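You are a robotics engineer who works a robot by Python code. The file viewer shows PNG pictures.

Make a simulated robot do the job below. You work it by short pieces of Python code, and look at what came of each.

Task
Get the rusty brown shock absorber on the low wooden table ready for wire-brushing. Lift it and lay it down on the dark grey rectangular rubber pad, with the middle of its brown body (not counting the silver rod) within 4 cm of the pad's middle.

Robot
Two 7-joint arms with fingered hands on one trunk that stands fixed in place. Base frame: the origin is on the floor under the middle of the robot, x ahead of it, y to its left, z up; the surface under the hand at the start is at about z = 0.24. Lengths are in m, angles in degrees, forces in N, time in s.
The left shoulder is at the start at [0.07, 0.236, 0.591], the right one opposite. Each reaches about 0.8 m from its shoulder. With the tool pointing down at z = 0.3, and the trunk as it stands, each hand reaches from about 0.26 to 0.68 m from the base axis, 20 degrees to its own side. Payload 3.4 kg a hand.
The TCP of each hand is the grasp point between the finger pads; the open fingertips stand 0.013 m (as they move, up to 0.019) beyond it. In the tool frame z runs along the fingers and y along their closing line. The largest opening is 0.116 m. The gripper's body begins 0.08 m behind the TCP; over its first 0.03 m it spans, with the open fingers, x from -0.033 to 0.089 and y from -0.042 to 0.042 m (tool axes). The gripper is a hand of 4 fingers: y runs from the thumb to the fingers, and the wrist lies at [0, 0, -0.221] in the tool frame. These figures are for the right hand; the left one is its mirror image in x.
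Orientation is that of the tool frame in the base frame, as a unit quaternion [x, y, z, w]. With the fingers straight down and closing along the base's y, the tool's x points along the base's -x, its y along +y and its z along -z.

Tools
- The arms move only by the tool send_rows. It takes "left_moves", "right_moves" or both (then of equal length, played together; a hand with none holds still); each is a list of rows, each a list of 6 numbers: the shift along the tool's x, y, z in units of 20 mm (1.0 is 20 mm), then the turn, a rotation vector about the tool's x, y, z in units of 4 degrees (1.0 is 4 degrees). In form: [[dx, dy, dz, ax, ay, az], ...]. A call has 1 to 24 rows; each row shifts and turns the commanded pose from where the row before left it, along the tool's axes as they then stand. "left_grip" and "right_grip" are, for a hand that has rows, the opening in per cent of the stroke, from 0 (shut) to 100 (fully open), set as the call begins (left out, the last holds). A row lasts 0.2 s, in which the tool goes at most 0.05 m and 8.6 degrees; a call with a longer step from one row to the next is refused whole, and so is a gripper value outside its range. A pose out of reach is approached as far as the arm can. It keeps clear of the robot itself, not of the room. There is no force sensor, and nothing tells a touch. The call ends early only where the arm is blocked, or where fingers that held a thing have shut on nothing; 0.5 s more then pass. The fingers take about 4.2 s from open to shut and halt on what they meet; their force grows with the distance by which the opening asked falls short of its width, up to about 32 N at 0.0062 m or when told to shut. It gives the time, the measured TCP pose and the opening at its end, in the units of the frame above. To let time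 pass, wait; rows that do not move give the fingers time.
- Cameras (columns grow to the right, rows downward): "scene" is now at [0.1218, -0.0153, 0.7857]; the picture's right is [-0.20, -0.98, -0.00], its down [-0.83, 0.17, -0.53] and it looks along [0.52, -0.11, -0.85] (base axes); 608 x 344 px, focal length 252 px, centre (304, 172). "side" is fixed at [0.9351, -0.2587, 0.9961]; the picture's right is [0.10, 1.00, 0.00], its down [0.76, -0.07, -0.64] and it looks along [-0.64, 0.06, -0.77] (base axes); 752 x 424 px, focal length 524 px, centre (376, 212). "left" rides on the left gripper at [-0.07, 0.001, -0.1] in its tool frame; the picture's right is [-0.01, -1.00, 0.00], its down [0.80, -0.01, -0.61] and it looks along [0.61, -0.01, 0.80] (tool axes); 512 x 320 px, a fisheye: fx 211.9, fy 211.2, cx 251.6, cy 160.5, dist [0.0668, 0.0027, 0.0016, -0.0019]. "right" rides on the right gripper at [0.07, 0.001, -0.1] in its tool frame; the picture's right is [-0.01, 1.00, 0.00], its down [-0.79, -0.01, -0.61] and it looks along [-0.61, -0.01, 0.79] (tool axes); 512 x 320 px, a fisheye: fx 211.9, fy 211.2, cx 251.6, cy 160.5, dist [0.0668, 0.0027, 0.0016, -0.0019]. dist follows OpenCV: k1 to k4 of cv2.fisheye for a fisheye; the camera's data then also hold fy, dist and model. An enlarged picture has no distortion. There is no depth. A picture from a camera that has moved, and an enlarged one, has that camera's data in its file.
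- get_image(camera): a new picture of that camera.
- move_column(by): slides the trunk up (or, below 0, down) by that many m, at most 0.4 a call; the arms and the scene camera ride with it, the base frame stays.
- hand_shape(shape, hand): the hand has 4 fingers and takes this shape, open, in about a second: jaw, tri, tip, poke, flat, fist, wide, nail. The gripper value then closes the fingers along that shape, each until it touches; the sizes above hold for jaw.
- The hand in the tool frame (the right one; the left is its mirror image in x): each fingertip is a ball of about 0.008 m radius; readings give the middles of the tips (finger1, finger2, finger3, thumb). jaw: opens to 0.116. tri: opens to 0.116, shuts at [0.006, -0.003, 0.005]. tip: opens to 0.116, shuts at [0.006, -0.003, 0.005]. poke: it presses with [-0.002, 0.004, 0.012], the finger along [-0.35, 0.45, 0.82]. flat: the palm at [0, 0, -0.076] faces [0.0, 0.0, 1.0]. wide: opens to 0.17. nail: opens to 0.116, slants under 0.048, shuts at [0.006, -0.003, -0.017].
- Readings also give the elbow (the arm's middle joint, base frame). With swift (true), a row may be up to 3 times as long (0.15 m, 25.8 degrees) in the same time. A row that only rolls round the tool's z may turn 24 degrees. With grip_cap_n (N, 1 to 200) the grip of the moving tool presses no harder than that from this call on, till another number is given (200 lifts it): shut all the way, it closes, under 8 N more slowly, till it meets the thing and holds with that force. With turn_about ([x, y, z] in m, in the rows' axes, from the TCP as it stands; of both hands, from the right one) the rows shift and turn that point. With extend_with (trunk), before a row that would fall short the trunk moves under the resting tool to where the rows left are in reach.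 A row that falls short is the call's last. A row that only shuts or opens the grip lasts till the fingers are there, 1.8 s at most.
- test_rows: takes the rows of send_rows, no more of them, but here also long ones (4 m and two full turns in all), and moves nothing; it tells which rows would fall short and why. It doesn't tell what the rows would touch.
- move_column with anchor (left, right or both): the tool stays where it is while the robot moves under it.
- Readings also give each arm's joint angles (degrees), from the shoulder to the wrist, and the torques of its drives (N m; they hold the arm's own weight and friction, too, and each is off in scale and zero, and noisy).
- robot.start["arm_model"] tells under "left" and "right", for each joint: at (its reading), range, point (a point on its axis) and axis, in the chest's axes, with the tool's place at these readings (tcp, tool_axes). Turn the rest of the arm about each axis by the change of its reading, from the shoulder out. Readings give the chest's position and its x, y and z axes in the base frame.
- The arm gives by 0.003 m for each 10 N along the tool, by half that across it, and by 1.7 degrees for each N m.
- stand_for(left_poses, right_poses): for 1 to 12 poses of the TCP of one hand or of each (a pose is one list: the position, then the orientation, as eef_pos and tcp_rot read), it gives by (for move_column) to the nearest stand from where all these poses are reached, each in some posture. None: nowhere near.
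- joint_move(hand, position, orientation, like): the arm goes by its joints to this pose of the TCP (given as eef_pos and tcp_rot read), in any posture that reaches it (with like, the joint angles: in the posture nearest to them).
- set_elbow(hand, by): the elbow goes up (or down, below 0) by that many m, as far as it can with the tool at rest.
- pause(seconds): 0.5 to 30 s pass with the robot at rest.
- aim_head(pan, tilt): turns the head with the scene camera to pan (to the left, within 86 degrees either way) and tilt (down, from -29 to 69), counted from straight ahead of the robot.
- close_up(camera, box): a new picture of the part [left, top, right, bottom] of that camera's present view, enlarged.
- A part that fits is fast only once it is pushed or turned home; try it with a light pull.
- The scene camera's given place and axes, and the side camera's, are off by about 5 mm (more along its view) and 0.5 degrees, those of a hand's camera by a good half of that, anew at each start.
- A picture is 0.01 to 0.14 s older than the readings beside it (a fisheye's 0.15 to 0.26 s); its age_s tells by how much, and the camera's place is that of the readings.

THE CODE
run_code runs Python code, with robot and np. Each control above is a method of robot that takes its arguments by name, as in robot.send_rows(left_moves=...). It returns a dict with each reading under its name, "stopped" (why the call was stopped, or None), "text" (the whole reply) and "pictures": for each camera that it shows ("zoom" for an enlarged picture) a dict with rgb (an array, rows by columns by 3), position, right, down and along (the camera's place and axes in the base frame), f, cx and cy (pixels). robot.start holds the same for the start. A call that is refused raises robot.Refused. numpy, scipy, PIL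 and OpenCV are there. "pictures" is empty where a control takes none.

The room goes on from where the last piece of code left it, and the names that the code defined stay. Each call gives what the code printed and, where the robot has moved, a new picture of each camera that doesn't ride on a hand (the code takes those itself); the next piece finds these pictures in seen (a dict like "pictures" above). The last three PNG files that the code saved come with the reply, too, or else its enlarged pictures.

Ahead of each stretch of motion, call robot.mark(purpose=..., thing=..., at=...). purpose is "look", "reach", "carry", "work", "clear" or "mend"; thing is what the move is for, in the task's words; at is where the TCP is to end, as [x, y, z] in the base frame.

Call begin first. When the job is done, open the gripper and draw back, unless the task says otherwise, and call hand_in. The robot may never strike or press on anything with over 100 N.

Request:
begin()

```text
The code runs in /workdir/runs/start0.
time: 0.0
left_eef_pos: [0.4106, -0.0083, 0.5793]
left_tcp_rot: [0.0, 1.0, 0.001, -0.001]
left_opening: 0.116
left_shape: jaw
left_fingertips: [[-0.0183, 0.0653, 0.0055], [0.0189, 0.0661, 0.0046], [0.0188, -0.0663, 0.0055], [-0.0188, -0.0657, 0.0052]]
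left_joint angles: [103.7, 9.6, -67.8, 84.2, -77.9, 115.2, -10.1]
left_joint torques: [12.2, 0.85, 4.77, -0.13, -0.03, -0.06, -0.02]
left_elbow: [0.3358, 0.2585, 0.6649]
right_eef_pos: [0.4316, -0.403, 0.5577]
right_tcp_rot: [0.0, 1.0, 0.001, -0.002]
right_opening: 0.1158
right_shape: jaw
right_fingertips: [[0.019, 0.0654, 0.005], [-0.0189, 0.0662, 0.0054], [-0.0184, -0.0657, 0.0044], [0.0191, -0.066, 0.0048]]
right_joint angles: [119.0, 71.7, -91.6, 93.1, 101.1, -115.3, -66.3]
right_joint torques: [7.6, -3.46, 6.76, -1.39, 0.01, -0.14, -0.13]
right_elbow: [0.17, -0.4877, 0.6453]
trunk travel left (down, up): [-0.098, 0.842]
chest position: [0.0015, -0.0008, 0.5913]
chest axes: [[1.0, 0.0002, -0.0026], [-0.0002, 1.0, 0.0015], [0.0026, -0.0015, 1.0]]
head pan, tilt: [-11.5, 57.7]
at 0 s; pictures: scene, side
```

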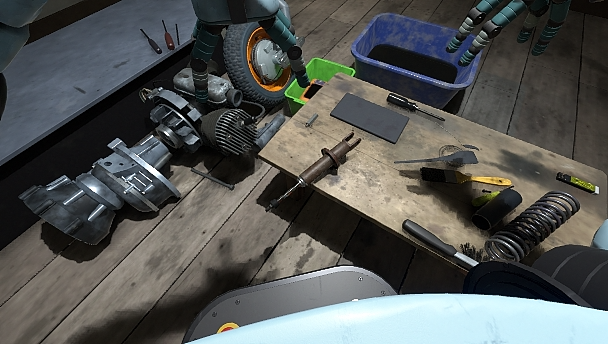

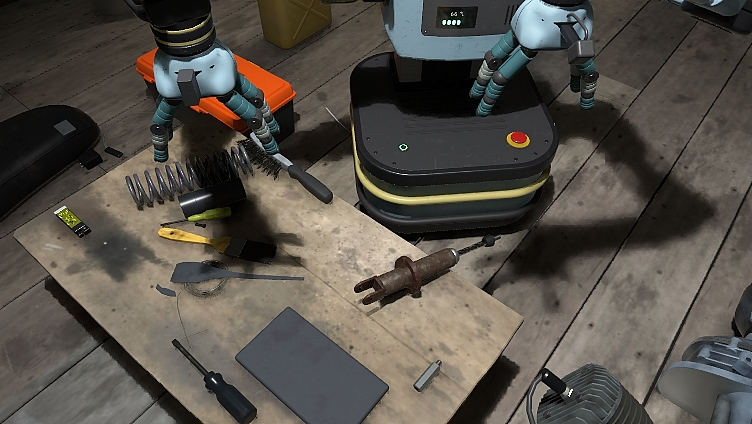

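```python
import pprint
print(robot.start.keys())
for k,p in robot.start['pictures'].items():
    print(k,{a:b for a,b in p.items() if a!='rgb'})
pprint.pprint(robot.start['arm_model'])
z1=robot.close_up(camera='side',box=[340,215,520,320])
z2=robot.close_up(camera='scene',box=[250,115,390,220])
z3=robot.close_up(camera='side',box=[220,290,440,424])
for z in (z1,z2,z3):
    print({a:b for a,b in z['pictures']['zoom'].items() if a!='rgb'}, z['pictures']['zoom']['rgb'].shape)
```

```text
dict_keys(['stopped', 'text', 'time', 'left_eef_pos', 'left_tcp_rot', 'left_opening', 'left_shape', 'left_fingertips', 'left_joint angles', 'left_joint torques', 'left_elbow', 'right_eef_pos', 'right_tcp_rot', 'right_opening', 'right_shape', 'right_fingertips', 'right_joint angles', 'right_joint torques', 'right_elbow', 'trunk travel left (down, up)', 'chest position', 'chest axes', 'head pan, tilt', 'pictures', 'arm_model'])
scene {'position': array([ 0.1218, -0.0153,  0.7857]), 'right': array([-1.991e-01, -9.800e-01, -9.000e-04]), 'down': array([-0.83  ,  0.1691, -0.5316]), 'along': array([ 0.5211, -0.1051, -0.847 ]), 'f': 251.7, 'cx': 304.0, 'cy': 172.0, 'age_s': 0.017}
right {'position': array([ 0.3602, -0.4026,  0.657 ]), 'right': array([7.7e-03, 1.0e+00, 1.0e-04]), 'down': array([ 0.7944, -0.0062,  0.6073]), 'along': array([ 0.6073, -0.0047, -0.7944]), 'f': 211.9, 'cx': 251.6, 'cy': 160.5, 'fy': 211.2, 'dist': array([ 0.0668,  0.0027,  0.0016, -0.0019]), 'model': 'fisheye', 'age_s': 0.224}
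left {'position': array([ 0.4794, -0.0066,  0.6787]), 'right': array([ 1.04e-02, -1.00e+00, -1.00e-04]), 'down': array([-0.7936, -0.0082,  0.6083]), 'along': array([-0.6083, -0.0063, -0.7936]), 'f': 211.9, 'cx': 251.6, 'cy': 160.5, 'fy': 211.2, 'dist': array([ 0.0668,  0.0027,  0.0016, -0.0019]), 'model': 'fisheye', 'age_s': 0.214}
side {'position': array([ 0.9351, -0.2587,  0.9961]), 'right': array([0.096 , 0.9954, 0.    ]), 'down': array([ 0.7625, -0.0736, -0.6428]), 'along': array([-0.6398,  0.0617, -0.7661]), 'f': 524.1, 'cx': 376.0, 'cy': 212.0, 'age_s': 0.095}
{'left': {'at': [103.65, 9.63, -67.77, 84.18, -77.92, 115.15, -10.08],
          'axis': [[0.0, -1.0, 0.0015],
                   [-0.2386, 0.0014, 0.9711],
                   [-0.9574, -0.1677, -0.235],
                   [0.2823, -0.3743, -0.8833],
                   [-0.1568, 0.8903, -0.4274],
                   [0.9845, 0.1752, 0.0036],
                   [-0.004, 0.002, 1.0]],
          'point': [[0.0685, 0.1701, 0.0],
                    [0.0685, 0.237, -0.0001],
                    [0.147, 0.2507, 0.0192],
                    [0.332, 0.2567, 0.0758],
                    [0.3744, 0.1776, 0.1229],
                    [0.4068, -0.0061, 0.2111],
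                    [0.407, -0.0062, 0.1561]],
          'range': [[-66.0, 170.0],
                    [-23.0, 147.0],
                    [-147.0, 147.0],
                    [2.0, 144.0],
                    [-164.0, 164.0],
                    [-115.0, 115.0],
                    [-172.0, 172.0]],
          'slides': [False, False, False, False, False, False, False],
          'tcp': [0.4077, -0.0066, -0.0103],
          'tool_axes': [[-1.0, -0.0002, -0.004],
                        [-0.0002, 1.0, -0.002],
                        [0.004, -0.002, -1.0]]},
 'right': {'at': [119.01, 71.68, -91.57, 93.09, 101.15, -115.27, -66.27],
           'axis': [[0.0, -1.0, 0.0015],
                    [0.4873, -0.0013, -0.8733],
                    [0.2745, -0.9491, 0.1546],
                    [-0.4644, 0.0099, 0.8856],
                    [0.826, 0.3656, 0.4291],
                    [0.4033, -0.9151, 0.0034],
                    [0.0036, -0.0021, -1.0]],
           'point': [[0.0685, -0.1683, 0.0005],
                     [0.0685, -0.2352, 0.0006],
                     [0.091, -0.3131, 0.0133],
                     [0.1677, -0.4858, 0.0554],
                     [0.2571, -0.4769, 0.1022],
                     [0.4275, -0.4015, 0.1908],
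                     [0.4277, -0.4016, 0.1358]],
           'range': [[-66.0, 170.0],
                     [-23.0, 147.0],
                     [-147.0, 147.0],
                     [2.0, 144.0],
                     [-164.0, 164.0],
                     [-115.0, 115.0],
                     [-172.0, 172.0]],
           'slides': [False, False, False, False, False, False, False],
           'tcp': [0.4283, -0.402, -0.0307],
           'tool_axes': [[-1.0, -0.0009, -0.0036],
                         [-0.0009, 1.0, -0.0021],
                         [0.0036, -0.0021, -1.0]]}}
{'position': array([ 0.9351, -0.2587,  0.9961]), 'right': array([0.096 , 0.9954, 0.    ]), 'down': array([ 0.7625, -0.0736, -0.6428]), 'along': array([-0.6398,  0.0617, -0.7661]), 'f': 2116.3, 'cx': 157.9, 'cy': -12.1, 'age_s': 0.095} (424, 752, 3)
{'position': array([ 0.1218, -0.0153,  0.7857]), 'right': array([-1.991e-01, -9.800e-01, -9.000e-04]), 'down': array([-0.83  ,  0.1691, -0.5316]), 'along': array([ 0.5211, -0.1051, -0.847 ]), 'f': 824.7, 'cx': 251.6, 'cy': 186.7, 'age_s': 0.017} (344, 608, 3)
{'position': array([ 0.9351, -0.2587,  0.9961]), 'right': array([0.096 , 0.9954, 0.    ]), 'down': array([ 0.7625, -0.0736, -0.6428]), 'along': array([-0.6398,  0.0617, -0.7661]), 'f': 1658.3, 'cx': 521.6, 'cy': -246.8, 'age_s': 0.095} (424, 752, 3)
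at 0 s; pictures: 002_zoom.png, 003_zoom.png, 004_zoom.png
```

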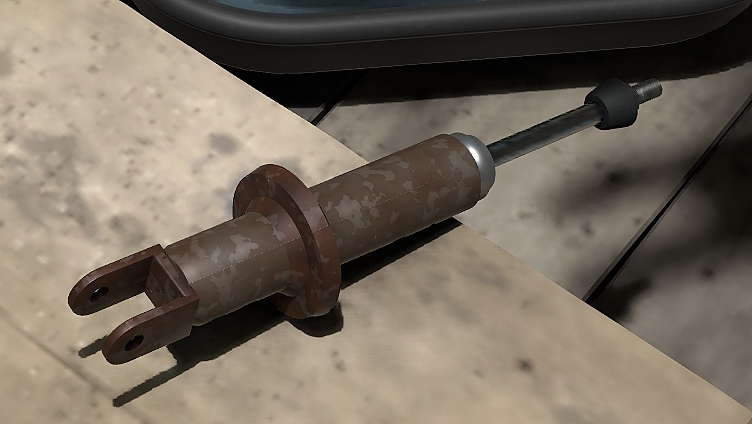

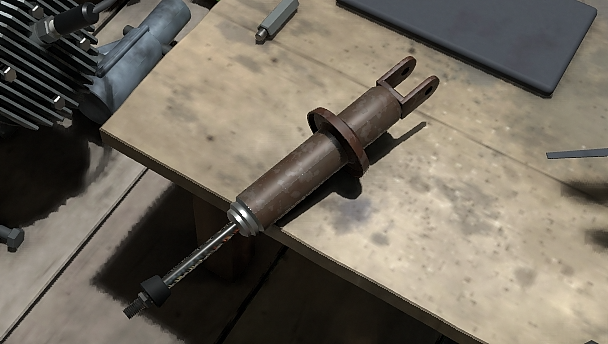

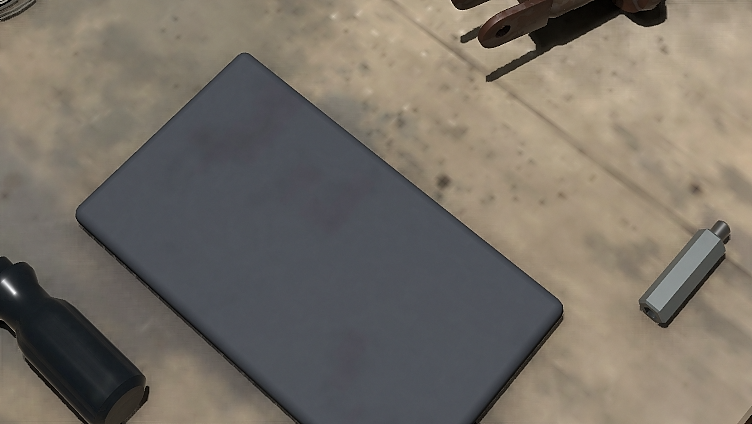

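```python
from PIL import Image
import cv2
from scipy.spatial.transform import Rotation as R
np.set_printoptions(precision=4,suppress=True)
def ray(c,u,v):
    if c.get('model')=='fisheye':
        K=np.array([[c['f'],0,c['cx']],[0,c['fy'],c['cy']],[0,0,1]])
        x,y=cv2.fisheye.undistortPoints(np.array([[[u,v]]],float),K,np.array(c['dist'],float)).ravel()
    else:
        x,y=(u-c['cx'])/c['f'],(v-c['cy'])/c['f']
    d=c['right']*x+c['down']*y+c['along']
    return np.array(c['position']),d/np.linalg.norm(d)
def tri(*obs):
    A=np.zeros((3,3));b=np.zeros(3);rs=[]
    for c,u,v in obs:
        o,d=ray(c,u,v);M=np.eye(3)-np.outer(d,d);A+=M;b+=M@o;rs.append((o,M))
    p=np.linalg.solve(A,b)
    return p,[round(float(np.linalg.norm(M@(p-o))),4) for o,M in rs]
def onz(c,u,v,z):
    o,d=ray(c,u,v);return o+d*(z-o[2])/d[2]
def proj(c,p):
    q=np.array(p)-c['position'];x,y,z=q@c['right'],q@c['down'],q@c['along']
    if c.get('model')=='fisheye':
        K=np.array([[c['f'],0,c['cx']],[0,c['fy'],c['cy']],[0,0,1]])
        return cv2.fisheye.distortPoints(np.array([[[x/z,y/z]]],float),K,np.array(c['dist'],float)).ravel()
    return np.array([c['cx']+c['f']*x/z,c['cy']+c['f']*y/z])
Z1,Z2,Z3=[z['pictures']['zoom'] for z in (z1,z2,z3)]
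S=robot.start['pictures']['scene'];D=robot.start['pictures']['side']
print('rod tip',tri((Z1,659,87),(Z2,128,312)))
print('bumper',tri((Z1,613,104),(Z2,154,291)))
print('cap',tri((Z1,490,157),(Z2,238,224)))
print('hole A',tri((Z1,134,342),(Z2,406,69)))
print('hole B',tri((Z1,99,293),(Z2,428,91)))
print('table corner',tri((D,523,318),(Z2,101,129)))
print('pad corner',tri((Z3,245,51),(Z2,551,95)))
print('standoff tip',tri((Z3,724,226),(Z2,260,38)))
z4=robot.close_up(camera='scene',box=[300,75,440,160]);Z4=z4['pictures']['zoom']
Image.fromarray(Z4['rgb']).save('z4.png')
for k in('left','right'):
    Image.fromarray(robot.start['pictures'][k]['rgb']).resize((1024,640),Image.LANCZOS).save(k+'.png')
```

```text
rod tip (array([0.376 , 0.0246, 0.2303]), [0.0005, 0.0005])
bumper (array([0.3864, 0.002 , 0.2341]), [0.0023, 0.0023])
cap (array([ 0.4209, -0.0653,  0.2505]), [0.0, 0.0])
hole A (array([ 0.5159, -0.224 ,  0.2801]), [0.0037, 0.0037])
hole B (array([ 0.492 , -0.2353,  0.2787]), [0.0042, 0.0042])
table corner (array([0.5431, 0.0238, 0.2296]), [0.0036, 0.0036])
pad corner (array([ 0.4944, -0.3533,  0.2418]), [0.0065, 0.0065])
standoff tip (array([ 0.6081, -0.1253,  0.238 ]), [0.004, 0.004])
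at 0 s; pictures: z4.png, left.png, right.png
```

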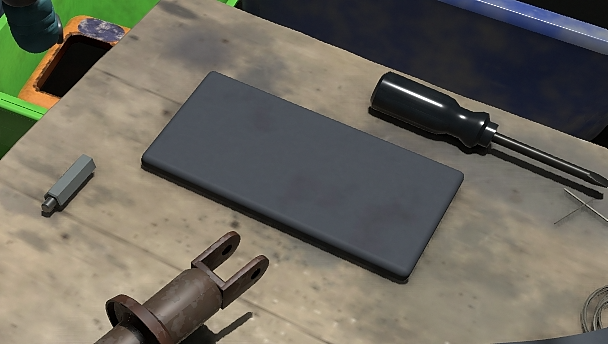

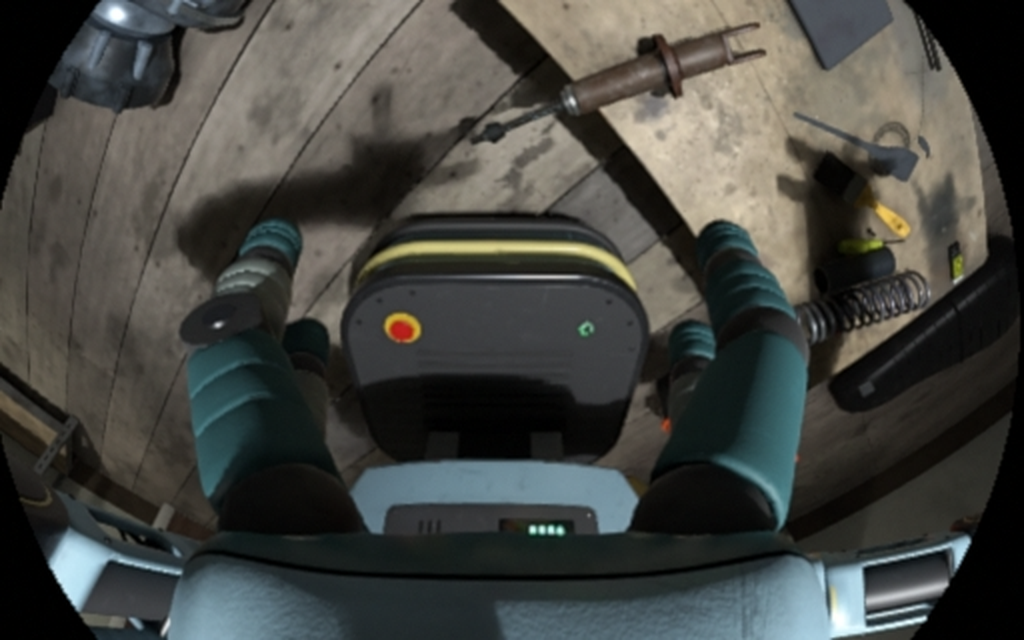

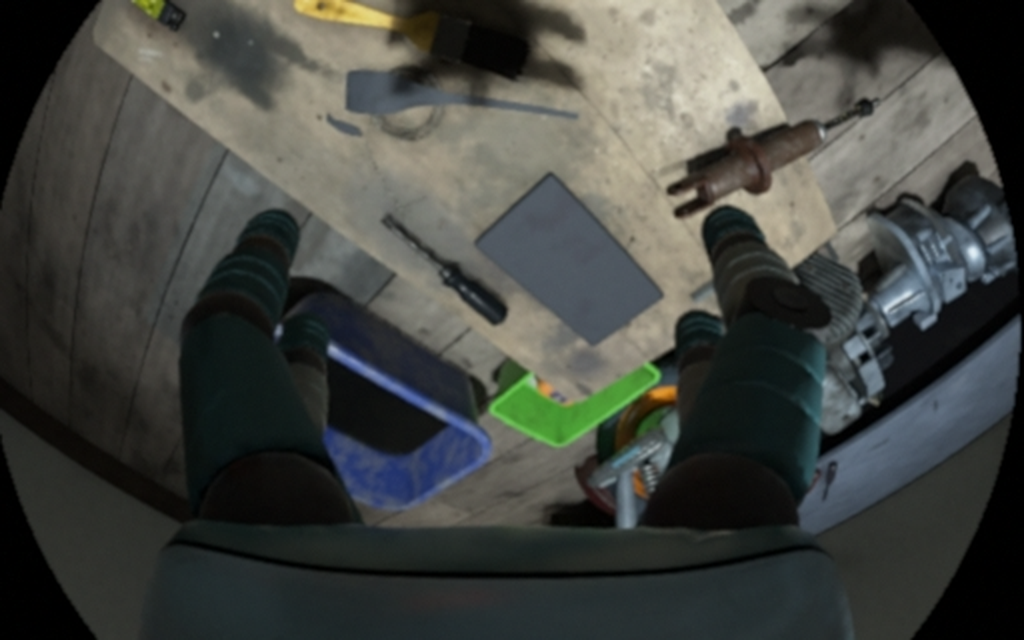

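```python
L0=robot.start['pictures']['left'];R0=robot.start['pictures']['right']
print('rod tip',tri((Z1,659,87),(Z2,128,312),(L0,472/2,140/2),(R0,879/2,101/2)))
print('bumper',tri((Z1,613,104),(Z2,154,291),(L0,494/2,132/2),(R0,862/2,108/2)))
print('cap',tri((Z1,490,157),(Z2,238,224),(L0,563/2,103/2),(R0,826/2,128/2)))
print('table corner',tri((D,523,318),(Z2,101,129),(R0,837/2,229/2)))
c1=tri((Z3,245,51),(Z4,408,277),(R0,551/2,172/2),(L0,828/2,70/2))
c2=tri((Z3,74,213),(Z4,465,173),(R0,475/2,243/2),(L0,893/2,18/2))
c3=tri((Z3,565,306),(Z4,139,160),(R0,663/2,296/2))
c4=tri((Z4,212,69),(R0,593/2,345/2))
print(c1,c2,c3,c4,sep='\n')
cs=[c[0] for c in(c1,c2,c3,c4)]
print(np.mean(cs,0),np.linalg.norm(cs[0]-cs[1]),np.linalg.norm(cs[0]-cs[2]),np.degrees(np.arctan2(*(cs[2]-cs[0])[[1,0]])))
a=robot.close_up(camera='left',box=[225,0,395,85]);ZL=a['pictures']['zoom']
a=robot.close_up(camera='right',box=[320,35,450,125]);ZR=a['pictures']['zoom']
```

```text
rod tip (array([0.3744, 0.0249, 0.2311]), [0.0018, 0.0013, 0.0002, 0.0024])
bumper (array([0.3852, 0.0018, 0.2334]), [0.0017, 0.0032, 0.0018, 0.0011])
cap (array([ 0.418 , -0.0643,  0.2524]), [0.0035, 0.0018, 0.0004, 0.0047])
table corner (array([0.542 , 0.0243, 0.23  ]), [0.0041, 0.0034, 0.0019])
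(array([ 0.4927, -0.3548,  0.2428]), [0.0043, 0.0081, 0.0032, 0.0023])
(array([ 0.574 , -0.4342,  0.2422]), [0.0059, 0.0097, 0.0039, 0.0023])
(array([ 0.642 , -0.205 ,  0.2379]), [0.0057, 0.0071, 0.0023])
(array([ 0.7327, -0.2833,  0.2295]), [0.0031, 0.0031])
[ 0.6104 -0.3194  0.2381] 0.1136483741842074 0.21158534551375208 45.10076615082752
at 0 s; pictures: 006_zoom.png, 007_zoom.png
```

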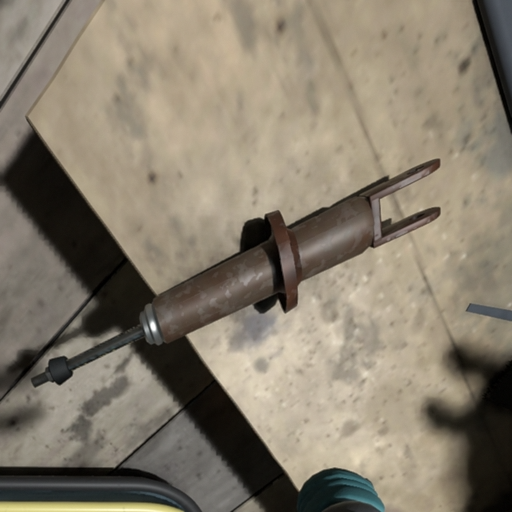

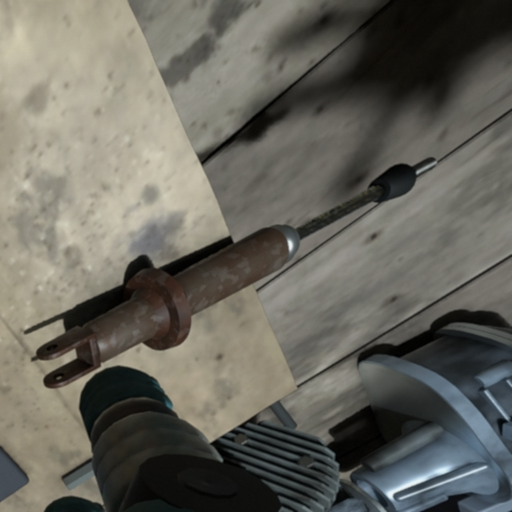

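```python
from scipy.optimize import least_squares
grp={'side':[D,Z1,Z3],'scene':[S,Z2,Z4],'left':[L0,ZL],'right':[R0,ZR]}
def gname(c):
    for k,v in grp.items():
        if any(c is x for x in v):return k
obs={
'tip':[(ZL,32,382),(ZR,436,161),(Z1,659,87),(Z2,128,312)],
'bump':[(ZL,60,370),(ZR,396,181),(Z1,613,104),(Z2,154,291)],
'tc':[(ZL,27,118),(ZR,297,386),(Z2,101,129),(D,523,318)],
'hA':[(ZL,424,171),(ZR,60,379),(Z1,134,342),(Z2,406,69)],
'hB':[(ZL,424,218),(ZR,52,350),(Z1,99,293),(Z2,428,91)],
'fl':[(ZL,283,261),(ZR,160,308),(Z1,287,241),(Z2,338,141)],
'c1':[(Z3,245,51),(Z4,408,277),(R0,551/2,172/2),(L0,828/2,70/2)],
'c2':[(Z3,74,213),(Z4,465,173),(R0,475/2,243/2),(L0,893/2,18/2)],
'c3':[(Z3,565,306),(Z4,139,160),(R0,663/2,296/2),(ZR,29,479)],
'c4':[(Z4,212,69),(R0,593/2,345/2)],
'so':[(Z3,724,226),(Z2,260,38)],
'estop':[(D,518.5,137.5),(L0,402/2,328/2)],
'pw':[(D,403.5,147),(L0,586/2,328/2)],
'scr':[(D,173.5,340.5),(S,444,120),(R0,385/2,217/2)],
}
names=list(obs);cams=list(grp)
def corr(c,x):
    r=R.from_rotvec(x[3:]);d=dict(c);d['position']=c['position']+x[:3]
    for k in('right','down','along'):d[k]=r.apply(c[k])
    return d
def res(x):
    out=[]
    for i,k in enumerate(cams):
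        s=1 if k in('side','scene') else .6
        out+=list(x[6*i:6*i+3]/(0.004*s))+list(x[6*i+3:6*i+6]/np.radians(.4*s))
    for j,n in enumerate(names):
        p=x[24+3*j:27+3*j]
        for c,u,v in obs[n]:
            i=cams.index(gname(c));o,d=ray(corr(c,x[6*i:6*i+6]),u,v)
            q=p-o;out+=list((q-d*(q@d))/(0.0015 if c['f']<600 else 0.001))
    return np.array(out)
x0=np.r_[np.zeros(24),np.concatenate([tri(*obs[n])[0] for n in names])]
sol=least_squares(res,x0);X=sol.x;print(sol.cost)
CC={k:X[6*i:6*i+6] for i,k in enumerate(cams)}
for k in cams:print(k,CC[k][:3],np.degrees(CC[k][3:]))
P={n:X[24+3*j:27+3*j] for j,n in enumerate(names)}
for n in names:print(n,P[n])
hm=(P['hA']+P['hB'])/2;ax=hm-P['tip'];print(np.linalg.norm(ax));ax/=np.linalg.norm(ax);print(ax,np.degrees(np.arctan2(ax[1],ax[0])),np.degrees(np.arcsin(ax[2])))
def along(c,u,v):
    c=corr(c,CC[gname(c)]);o,d=ray(c,u,v)
    s,t=np.linalg.lstsq(np.c_[ax,-d],o-P['tip'],rcond=None)[0]
    return round(s,4),round(np.linalg.norm(P['tip']+s*ax-o-t*d),4)
for n,uv in dict(bodyA1=(153,297),bodyA2=(169,343),bodyB1=(366,197),bodyB2=(374,246),forkA=(440,163),forkB=(440,211),fl1=(273,211),fl2=(291,312),e1=(220,263),e2=(235,312),e3=(325,210),e4=(335,264),cap=(143,329),bump=(57,357),bump2=(63,384)).items():print(n,along(ZL,*uv))
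print((P['fl']-P['tip'])@ax)
```

```text
29.028238841384084
side [-0.0041 -0.0013 -0.0026] [ 0.3492 -0.0182  0.1175]
scene [-0.0037  0.0023  0.0073] [-0.1692  0.0108 -0.877 ]
left [ 0.0007 -0.0002 -0.0012] [-0.0753  0.0669  0.087 ]
right [ 0.0021 -0.0001 -0.0005] [-0.0688 -0.1781  0.1951]
tip [0.3742 0.0236 0.234 ]
bump [0.3849 0.0004 0.2375]
tc [0.5415 0.0213 0.2356]
hA [ 0.5134 -0.2265  0.2844]
hB [ 0.4898 -0.238   0.2826]
fl [ 0.4647 -0.1586  0.2707]
c1 [ 0.4917 -0.3561  0.245 ]
c2 [ 0.5725 -0.4354  0.2454]
c3 [ 0.6392 -0.2075  0.2437]
c4 [ 0.7192 -0.288   0.246 ]
so [ 0.606  -0.1283  0.2433]
estop [0.1477 0.1161 0.2628]
pw [ 0.1339 -0.122   0.2424]
scr [ 0.5385 -0.5287  0.2492]
0.2900652629456723
[ 0.4391 -0.8821  0.1708] -63.53545903116939 9.835542649826033
bodyA1 (np.float64(0.1166), np.float64(0.0168))
bodyA2 (np.float64(0.1181), np.float64(0.0182))
bodyB1 (np.float64(0.2611), np.float64(0.0127))
bodyB2 (np.float64(0.2621), np.float64(0.0165))
forkA (np.float64(0.3015), np.float64(0.0111))
forkB (np.float64(0.2997), np.float64(0.014))
fl1 (np.float64(0.2071), np.float64(0.0307))
fl2 (np.float64(0.2059), np.float64(0.0338))
e1 (np.float64(0.1677), np.float64(0.0169))
e2 (np.float64(0.1698), np.float64(0.0177))
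e3 (np.float64(0.2373), np.float64(0.0168))
e4 (np.float64(0.2382), np.float64(0.0165))
cap (np.float64(0.1022), np.float64(0.0005))
bump (np.float64(0.028), np.float64(0.009))
bump2 (np.float64(0.024), np.float64(0.0124))
0.20673886327443083
at 0 s; pictures: none, as the robot has not moved
```

```python
padc=np.mean([P[k] for k in('c1','c2','c3','c4')],0);print(padc)
def ori(head,tilt):
    # tool x toward heading (rod side), dipping by tilt
    h=np.radians(head);t=np.radians(tilt)
    x=np.array([np.cos(h)*np.cos(t),np.sin(h)*np.cos(t),-np.sin(t)])
    z=np.array([-np.cos(h)*np.sin(t),-np.sin(h)*np.sin(t),-np.cos(t)])
    return R.from_matrix(np.c_[x,np.cross(z,x),z])
sg=0.165
G=P['tip']+sg*ax;print(G)
u=np.array([.7071,.7071,0])
for tilt in(0,5,10):
    PL=padc+u*(0.2-sg)*0.985+[0,0,0.026]
    r=robot.stand_for(right_poses=[list(G)+list(ori(116.5,tilt).as_quat()),list(PL)+list(ori(45,tilt).as_quat()),list(PL+[0,0,.06])+list(ori(45,tilt).as_quat())])
    print(tilt,PL,r['text'])
m=robot.start['arm_model']['right'];pt=np.array(m['point']);print(np.linalg.norm(pt[3]-pt[1]),np.linalg.norm(pt[5]-pt[3]))
robot.close_up(camera='side',box=[120,0,320,180])
robot.close_up(camera='side',box=[450,0,630,130])
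a=robot.close_up(camera='scene',box=[290,125,375,195]);Z5=a['pictures']['zoom']
```

```text
[ 0.6057 -0.3218  0.245 ]
[ 0.4467 -0.122   0.2621]
0 [ 0.63   -0.2974  0.271 ] by: None
5 [ 0.63   -0.2974  0.271 ] by: None
10 [ 0.63   -0.2974  0.271 ] by: None
0.2750346160031497 0.30485355500633415
at 0 s; pictures: scene, side, 011_zoom.png, 012_zoom.png, 013_zoom.png
```

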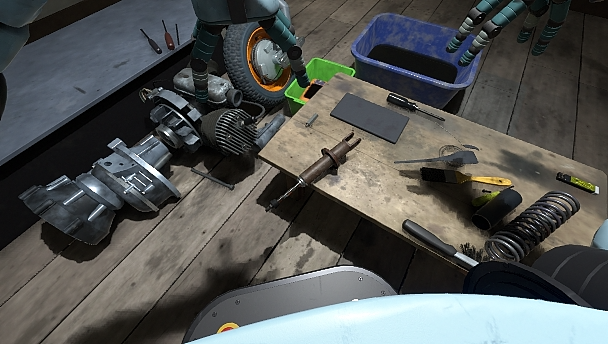

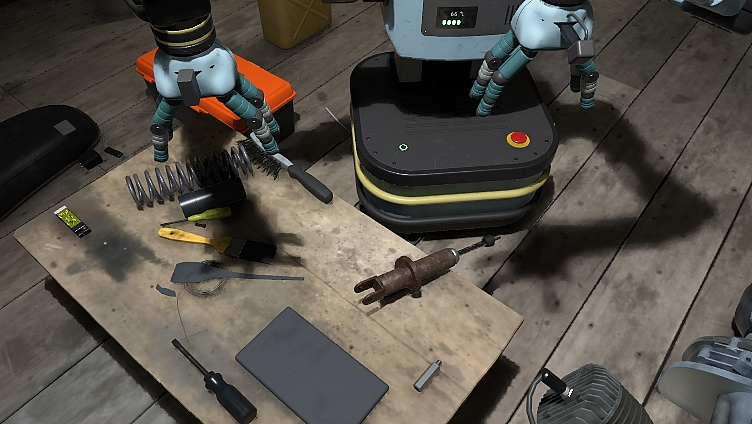

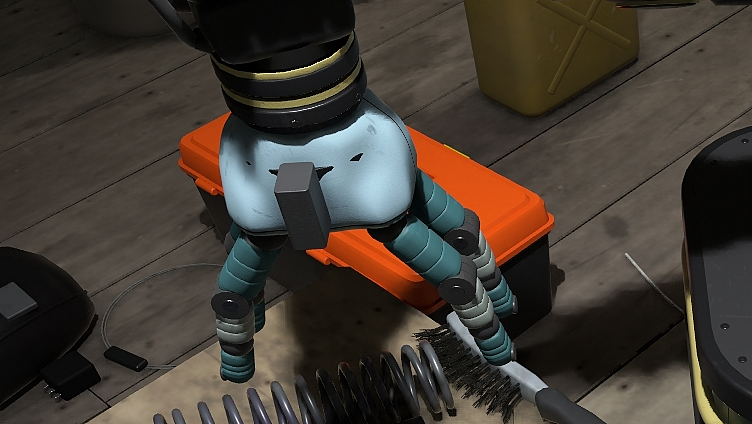

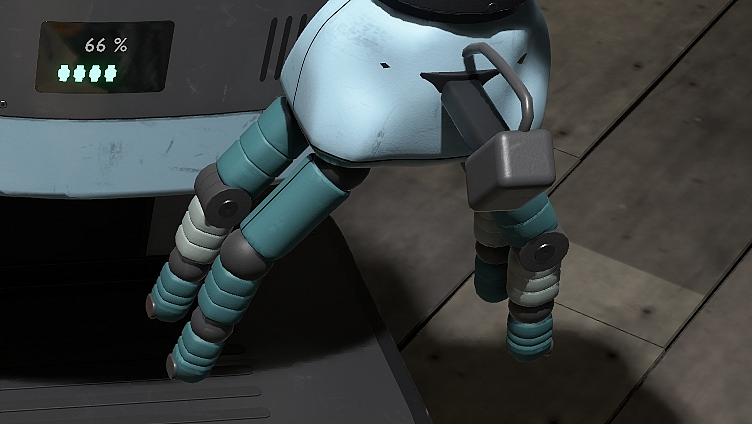

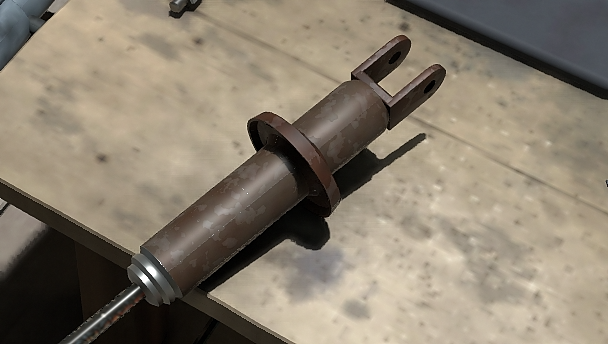

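```python
def sf(*poses):
    return robot.stand_for(right_poses=[list(map(float,p))+list(map(float,q.as_quat())) for p,q in poses])['text']
for tilt in(0,10):
    print('G',tilt,sf((G,ori(116.5,tilt))))
for head in(45,80,116.5,225):
  for tilt in(-10,-5,0,5,10):
    h=np.radians(head);PL=padc+np.array([np.cos(h),np.sin(h),0])*0.034+[0,0,0.026]
    q=ori(head,tilt);w=PL+q.apply([0,0,-.221])
    print(head,tilt,PL,round(np.hypot(w[0]-.07,w[1]+.236),3),sf((PL,q)))
```

```text
G 0 by: 0.0
G 10 by: 0.0
45 -10 [ 0.6297 -0.2977  0.271 ] 0.54 by: 0.0
45 -5 [ 0.6297 -0.2977  0.271 ] 0.551 by: None
45 0 [ 0.6297 -0.2977  0.271 ] 0.563 by: None
45 5 [ 0.6297 -0.2977  0.271 ] 0.575 by: None
45 10 [ 0.6297 -0.2977  0.271 ] 0.588 by: None
80 -10 [ 0.6116 -0.2883  0.271 ] 0.542 by: None
80 -5 [ 0.6116 -0.2883  0.271 ] 0.543 by: None
80 0 [ 0.6116 -0.2883  0.271 ] 0.544 by: None
80 5 [ 0.6116 -0.2883  0.271 ] 0.546 by: None
80 10 [ 0.6116 -0.2883  0.271 ] 0.548 by: None
116.5 -10 [ 0.5905 -0.2913  0.271 ] 0.545 by: None
116.5 -5 [ 0.5905 -0.2913  0.271 ] 0.534 by: 0.0
116.5 0 [ 0.5905 -0.2913  0.271 ] 0.523 by: 0.0
116.5 5 [ 0.5905 -0.2913  0.271 ] 0.513 by: 0.0
116.5 10 [ 0.5905 -0.2913  0.271 ] 0.504 by: 0.0
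225 -10 [ 0.5816 -0.3458  0.271 ] 0.545 by: None
225 -5 [ 0.5816 -0.3458  0.271 ] 0.534 by: 0.0
225 0 [ 0.5816 -0.3458  0.271 ] 0.523 by: 0.0
225 5 [ 0.5816 -0.3458  0.271 ] 0.513 by: 0.0
225 10 [ 0.5816 -0.3458  0.271 ] 0.503 by: 0.0
at 0 s; pictures: scene, side
```

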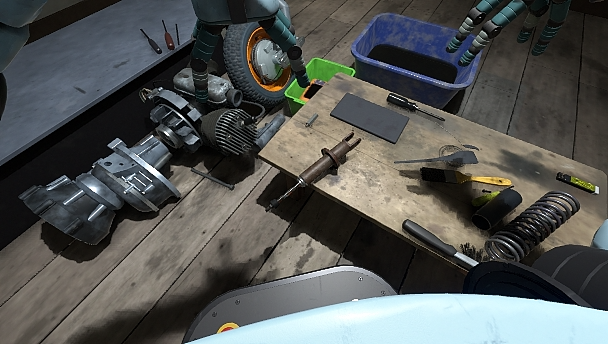

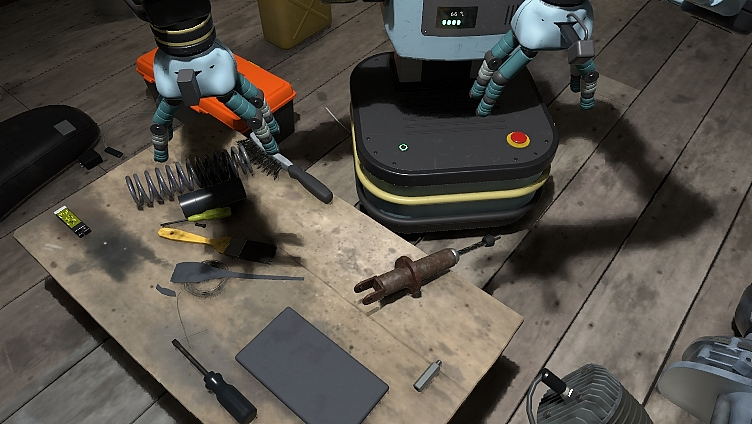

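```python
a=robot.close_up(camera='side',box=[130,200,340,350]);Z6=a['pictures']['zoom']
Image.fromarray(Z6['rgb']).save('z6.png')
def topview(c,g,z,xr=(0.3,0.85),yr=(-0.62,0.1),s=1400):
    c=corr(c,CC[g]);xs=np.arange(xr[1],xr[0],-1/s);ys=np.arange(yr[1],yr[0],-1/s)
    Xg,Yg=np.meshgrid(xs,ys,indexing='ij');q=np.stack([Xg,Yg,np.full_like(Xg,z)],-1)-c['position']
    uu=c['cx']+c['f']*(q@c['right'])/(q@c['along']);vv=c['cy']+c['f']*(q@c['down'])/(q@c['along'])
    im=cv2.remap(c['rgb'],uu.astype('f4'),vv.astype('f4'),cv2.INTER_CUBIC)
    return im,lambda p:(int((yr[1]-p[1])*s),int((xr[1]-p[0])*s))
a=robot.close_up(camera='scene',box=[250,65,530,225]);Z7=a['pictures']['zoom']
im,f=topview(Z7,'scene',0.238)
for head in(45,116.5,225):
    h=np.radians(head);d=np.array([np.cos(h),np.sin(h),0])
    cv2.line(im,f(padc-.1*d),f(padc+.197*d),(255,0,0),1)
Image.fromarray(im).save('top.png')
def rows_from(poses):
    out=[]
    for (p0,q0),(p1,q1) in zip(poses[:-1],poses[1:]):
        out.append([float(v) for v in np.r_[q0.inv().apply(np.array(p1)-p0)/.02,np.degrees((q0.inv()*q1).as_rotvec())/4]])
    return out
st=robot.start
pr=np.array(st['right_eef_pos']);qr=R.from_quat(st['right_tcp_rot'])
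pl=np.array(st['left_eef_pos']);ql=R.from_quat(st['left_tcp_rot'])
up=np.array([0,0,1.])
for head,tilt,off in((45,0,0),(45,0,.01),(45,5,.01),(45,10,.02),(116.5,10,0),(225,10,0)):
    h=np.radians(head);PL=padc+np.array([np.cos(h),np.sin(h),0])*0.034+[-off,0,0.026]
    qg=ori(116.5,tilt);qp=ori(head,tilt)
    ps=[(pr,qr),(G+.07*up,qg),(G,qg),(G+.06*up,qg),(PL+.05*up,qp),(PL,qp)]
    ls=[(pl,ql)]+[(pl+[0,.14,0],ql)]*5
    print(head,tilt,off,robot.test_rows(right_moves=rows_from(ps),left_moves=rows_from(ls))['text'])
print('left still',robot.test_rows(right_moves=rows_from(ps))['text'])
```

```text
45 0 0 every row is in reach
left fingertips at the last pose, as now bent (base frame): [[0.429, 0.198, 0.574], [0.391, 0.198, 0.574], [0.391, 0.066, 0.574], [0.429, 0.066, 0.574]]
right fingertips at the last pose, as now bent (base frame): [[0.69, -0.331, 0.267], [0.663, -0.358, 0.267], [0.569, -0.265, 0.266], [0.596, -0.238, 0.266]]
45 0 0.01 every row is in reach
left fingertips at the last pose, as now bent (base frame): [[0.429, 0.198, 0.574], [0.391, 0.198, 0.574], [0.391, 0.066, 0.574], [0.429, 0.066, 0.574]]
right fingertips at the last pose, as now bent (base frame): [[0.68, -0.331, 0.267], [0.653, -0.358, 0.267], [0.559, -0.265, 0.266], [0.586, -0.238, 0.266]]
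45 5 0.01 every row is in reach
left fingertips at the last pose, as now bent (base frame): [[0.429, 0.198, 0.574], [0.391, 0.198, 0.574], [0.391, 0.066, 0.574], [0.429, 0.066, 0.574]]
right fingertips at the last pose, as now bent (base frame): [[0.679, -0.332, 0.265], [0.653, -0.358, 0.269], [0.559, -0.265, 0.268], [0.586, -0.238, 0.265]]
45 10 0.02 every row is in reach
left fingertips at the last pose, as now bent (base frame): [[0.429, 0.198, 0.574], [0.391, 0.198, 0.574], [0.391, 0.066, 0.574], [0.429, 0.066, 0.574]]
right fingertips at the last pose, as now bent (base frame): [[0.669, -0.332, 0.264], [0.642, -0.359, 0.27], [0.549, -0.265, 0.27], [0.575, -0.239, 0.263]]
116.5 10 0 every row is in reach
left fingertips at the last pose, as now bent (base frame): [[0.429, 0.198, 0.574], [0.391, 0.198, 0.574], [0.391, 0.066, 0.574], [0.429, 0.066, 0.574]]
right fingertips at the last pose, as now bent (base frame): [[0.641, -0.246, 0.263], [0.658, -0.28, 0.27], [0.54, -0.339, 0.27], [0.523, -0.305, 0.263]]
225 10 0 every row is in reach
left fingertips at the last pose, as now bent (base frame): [[0.429, 0.198, 0.574], [0.391, 0.198, 0.574], [0.391, 0.066, 0.574], [0.429, 0.066, 0.574]]
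right fingertips at the last pose, as now bent (base frame): [[0.522, -0.312, 0.263], [0.549, -0.286, 0.27], [0.642, -0.379, 0.27], [0.616, -0.406, 0.264]]
left still right hand would fall short: row 1, 2, 3, 4 (row 1: the arm would meet the other arm; short by 0.039 m and 7.0 degrees; another posture of the arm reaches the last pose; with extend_with the robot looks for a place from which the rows are in reach)
right fingertips at the last pose, as now bent (base frame): [[0.522, -0.312, 0.263], [0.549, -0.286, 0.27], [0.642, -0.379, 0.27], [0.616, -0.406, 0.264]]
at 0 s; pictures: scene, side, z6.png, top.png
```

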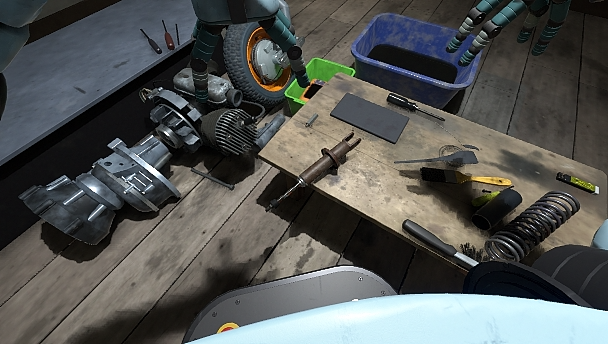

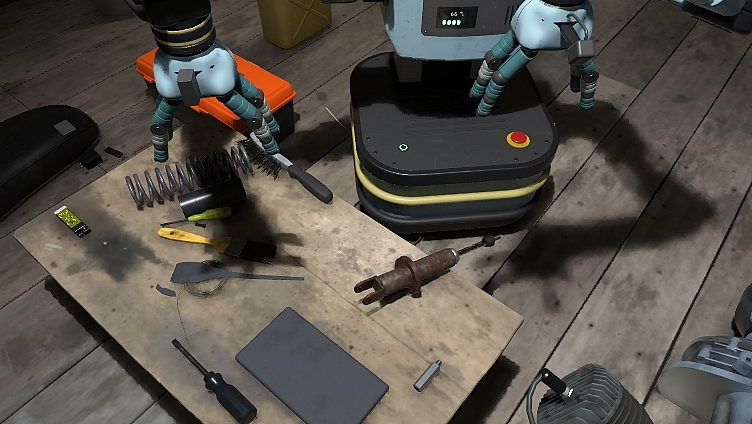

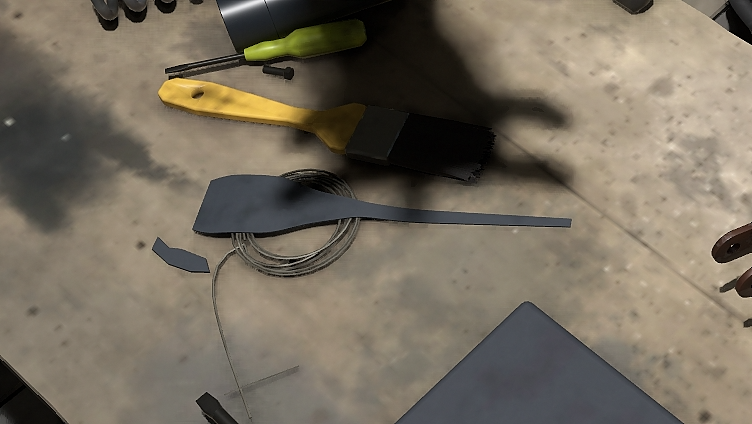

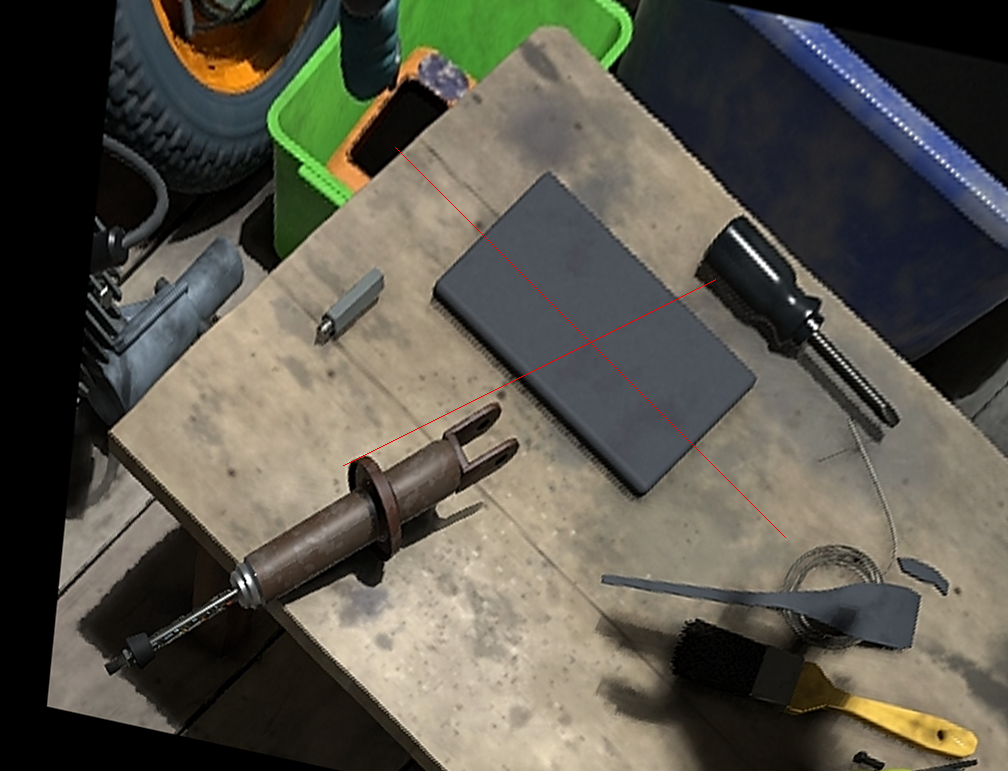

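```python
from scipy.spatial.transform import Slerp
def ease(n):
    t=np.linspace(0,1,n+1);return 0.35*t+0.65*(1-np.cos(np.pi*t))/2
def bez(ctrl,t):
    c=[np.array(p,float) for p in ctrl]
    while len(c)>1:c=[a*(1-t)+b*t for a,b in zip(c[:-1],c[1:])]
    return c[0]
def path(ctrl,q0,q1,n):
    sl=Slerp([0,1],R.concatenate([q0,q1]))
    return [(bez(ctrl,t),sl(min(t,1))) for t in ease(n)]
sg=0.163;G=P['tip']+sg*ax;qg=ori(116.5,9.8)
pre=G+qg.apply([0,0,-.07])
rp=path([pr,[pre[0],pre[1]-.02,0.44],pre],qr,qg,16)
lp=path([pl,pl+[0,.12,0]],ql,ql,11);lp+=[lp[-1]]*5
rr,lr=rows_from(rp),rows_from(lp)
print(np.linalg.norm(np.array(rr)[:,:3],axis=1).max()*.02,np.linalg.norm(np.array(rr)[:,3:],axis=1).max()*4)
t=robot.test_rows(right_moves=rr,left_moves=lr)['text'];print(t)
if t.startswith('every row'):
    robot.mark(purpose='reach',thing='rusty brown shock absorber',at=[float(v) for v in G])
    r=robot.send_rows(right_moves=rr,left_moves=lr,right_grip=60)
    print(r['text']);print(pre,qg.as_quat())
    H1=robot.get_image(camera='right')['pictures']['right']
    Image.fromarray(H1['rgb']).resize((1024,640),Image.LANCZOS).save('h1.png')
    H1z=robot.close_up(camera='right',box=[150,0,360,200])['pictures']['zoom']
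    im=H1z['rgb'].copy()
    for s in(0.102,0.117,sg,0.207,0.262):
        cv2.circle(im,tuple(int(round(v)) for v in proj(H1z,P['tip']+s*ax)),2,(0,255,0),-1)
    Image.fromarray(im).resize((im.shape[1]*2,im.shape[0]*2),Image.LANCZOS).save('h1z.png')
```

```text
0.03594772095975304 5.476218335013602
every row is in reach
left fingertips at the last pose, as now bent (base frame): [[0.429, 0.178, 0.574], [0.391, 0.178, 0.574], [0.391, 0.046, 0.574], [0.429, 0.046, 0.574]]
right fingertips at the last pose, as now bent (base frame): [[0.491, -0.065, 0.322], [0.508, -0.098, 0.329], [0.39, -0.157, 0.329], [0.373, -0.124, 0.322]]
time: 3.7
left_eef_pos: [0.4101, 0.1141, 0.5772]
left_tcp_rot: [0.0, 1.0, 0.001, -0.001]
left_opening: 0.116
left_shape: jaw
left_fingertips: [[-0.0183, 0.0653, 0.0055], [0.0189, 0.0661, 0.0046], [0.0188, -0.0663, 0.0055], [-0.0188, -0.0657, 0.0052]]
left_joint angles: [118.7, 35.6, -86.4, 99.6, -62.9, 105.3, -21.6]
left_joint torques: [11.03, -0.41, 4.7, -1.51, -0.01, -0.07, 0.0]
left_elbow: [0.2795, 0.373, 0.7062]
right_eef_pos: [0.4409, -0.1112, 0.3309]
right_tcp_rot: [0.523, 0.848, -0.045, 0.073]
right_opening: 0.0693
right_shape: jaw
right_fingertips: [[0.02, 0.0431, 0.0053], [-0.0193, 0.0429, 0.0048], [-0.0191, -0.0435, 0.0053], [0.0189, -0.0433, 0.005]]
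right_joint angles: [98.3, 31.0, -106.3, 107.1, 86.5, -83.9, 49.1]
right_joint torques: [10.74, -0.23, 7.14, -0.35, -0.05, -0.16, -0.1]
right_elbow: [0.3166, -0.3513, 0.6209]
left joints allow a turn about the tool's z of: [150.0, -220.0]
right joints allow a turn about the tool's z of: [120.0, -220.0]
trunk travel left (down, up): [-0.098, 0.842]
chest position: [0.0011, -0.0, 0.5915]
chest axes: [[1.0, 0.0, -0.0029], [0.0, 1.0, -0.0001], [0.0029, 0.0001, 1.0]]
head pan, tilt: [-11.5, 57.7]
[ 0.4405 -0.1095  0.3308] [ 0.5243  0.8472 -0.0449  0.0726]
at 4 s; pictures: scene, side, h1.png, h1z.png
```

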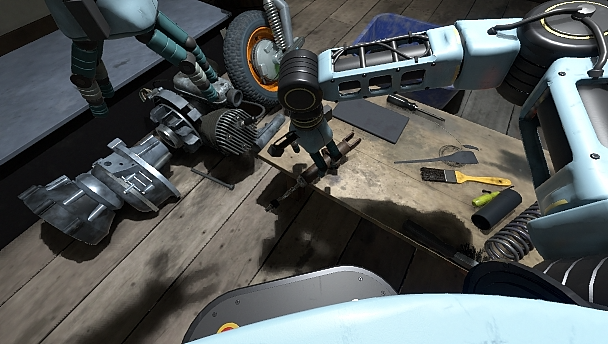

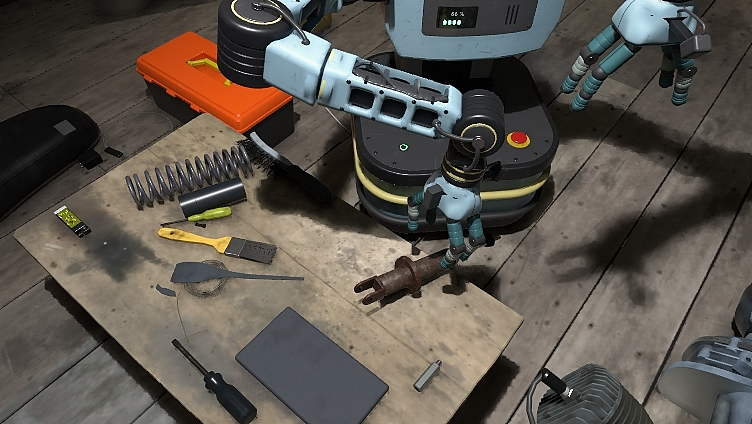

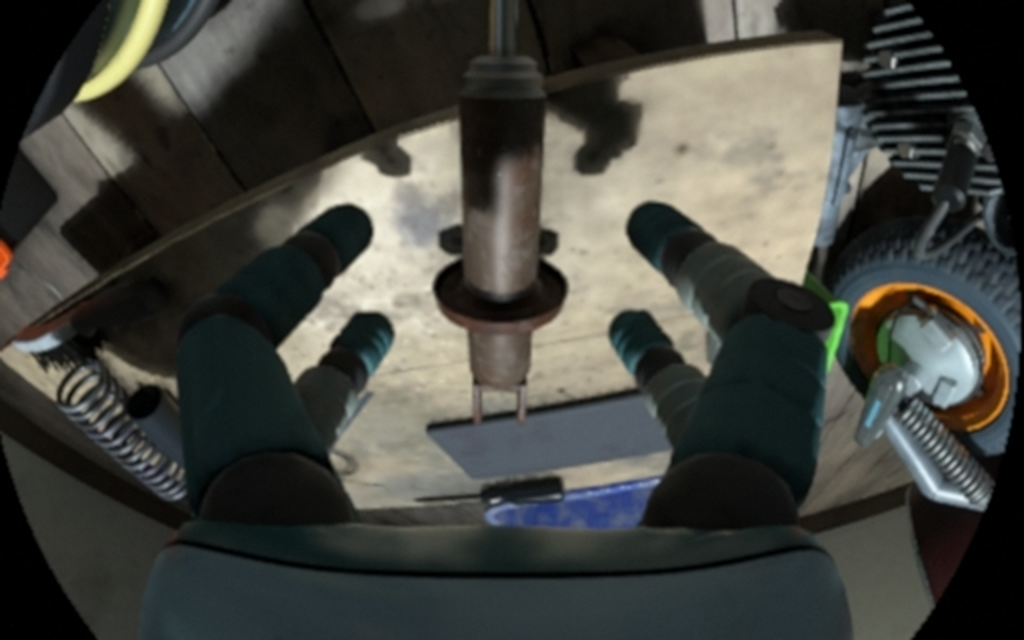

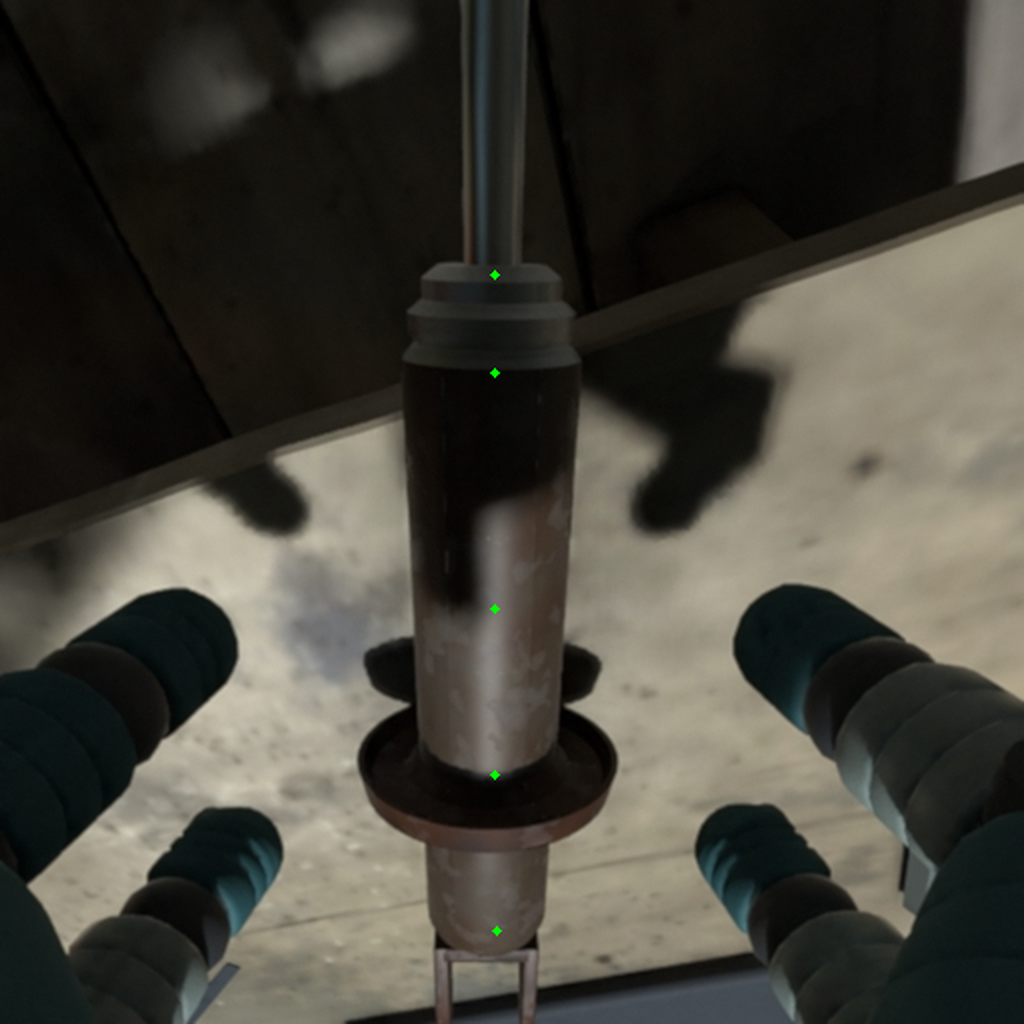

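```python
cz=lambda c:corr(c,CC[gname(c)])
print(tri((H1,842/2,41/2),(cz(ZL),27,118),(cz(ZR),297,386)))
print(tri((H1,842/2,41/2),(cz(D),523,318)))
print('flange',tri((H1z,488/2,770/2),(cz(ZL),283,261),(cz(ZR),160,308),(cz(Z1),287,241)))
print('body end',tri((H1z,492/2,366/2),(cz(ZL),161,320),(cz(ZR),281,244),(cz(Z1),461,170)),P['tip']+.117*ax)
print('pad c1',tri((H1,427/2,433/2),(cz(Z3),245,51),(cz(R0),551/2,172/2)))
print(0.035*H1z['f']/88.5,(P['tip']+.117*ax-H1z['position'])@H1z['along'])
```

```text
(array([0.5413, 0.0216, 0.2361]), [0.0011, 0.0014, 0.0012])
(array([0.5421, 0.0211, 0.2362]), [0.0011, 0.0011])
flange (array([ 0.4639, -0.1584,  0.2698]), [0.0011, 0.0016, 0.0017, 0.0009])
body end (array([ 0.4245, -0.0783,  0.2557]), [0.0002, 0.0018, 0.0033, 0.0019]) [ 0.4256 -0.0796  0.2539]
pad c1 (array([ 0.4905, -0.3565,  0.2456]), [0.0021, 0.0011, 0.0012])
0.15862711864406784 0.14912656330642104
at 4 s; pictures: none, as the robot has not moved
```

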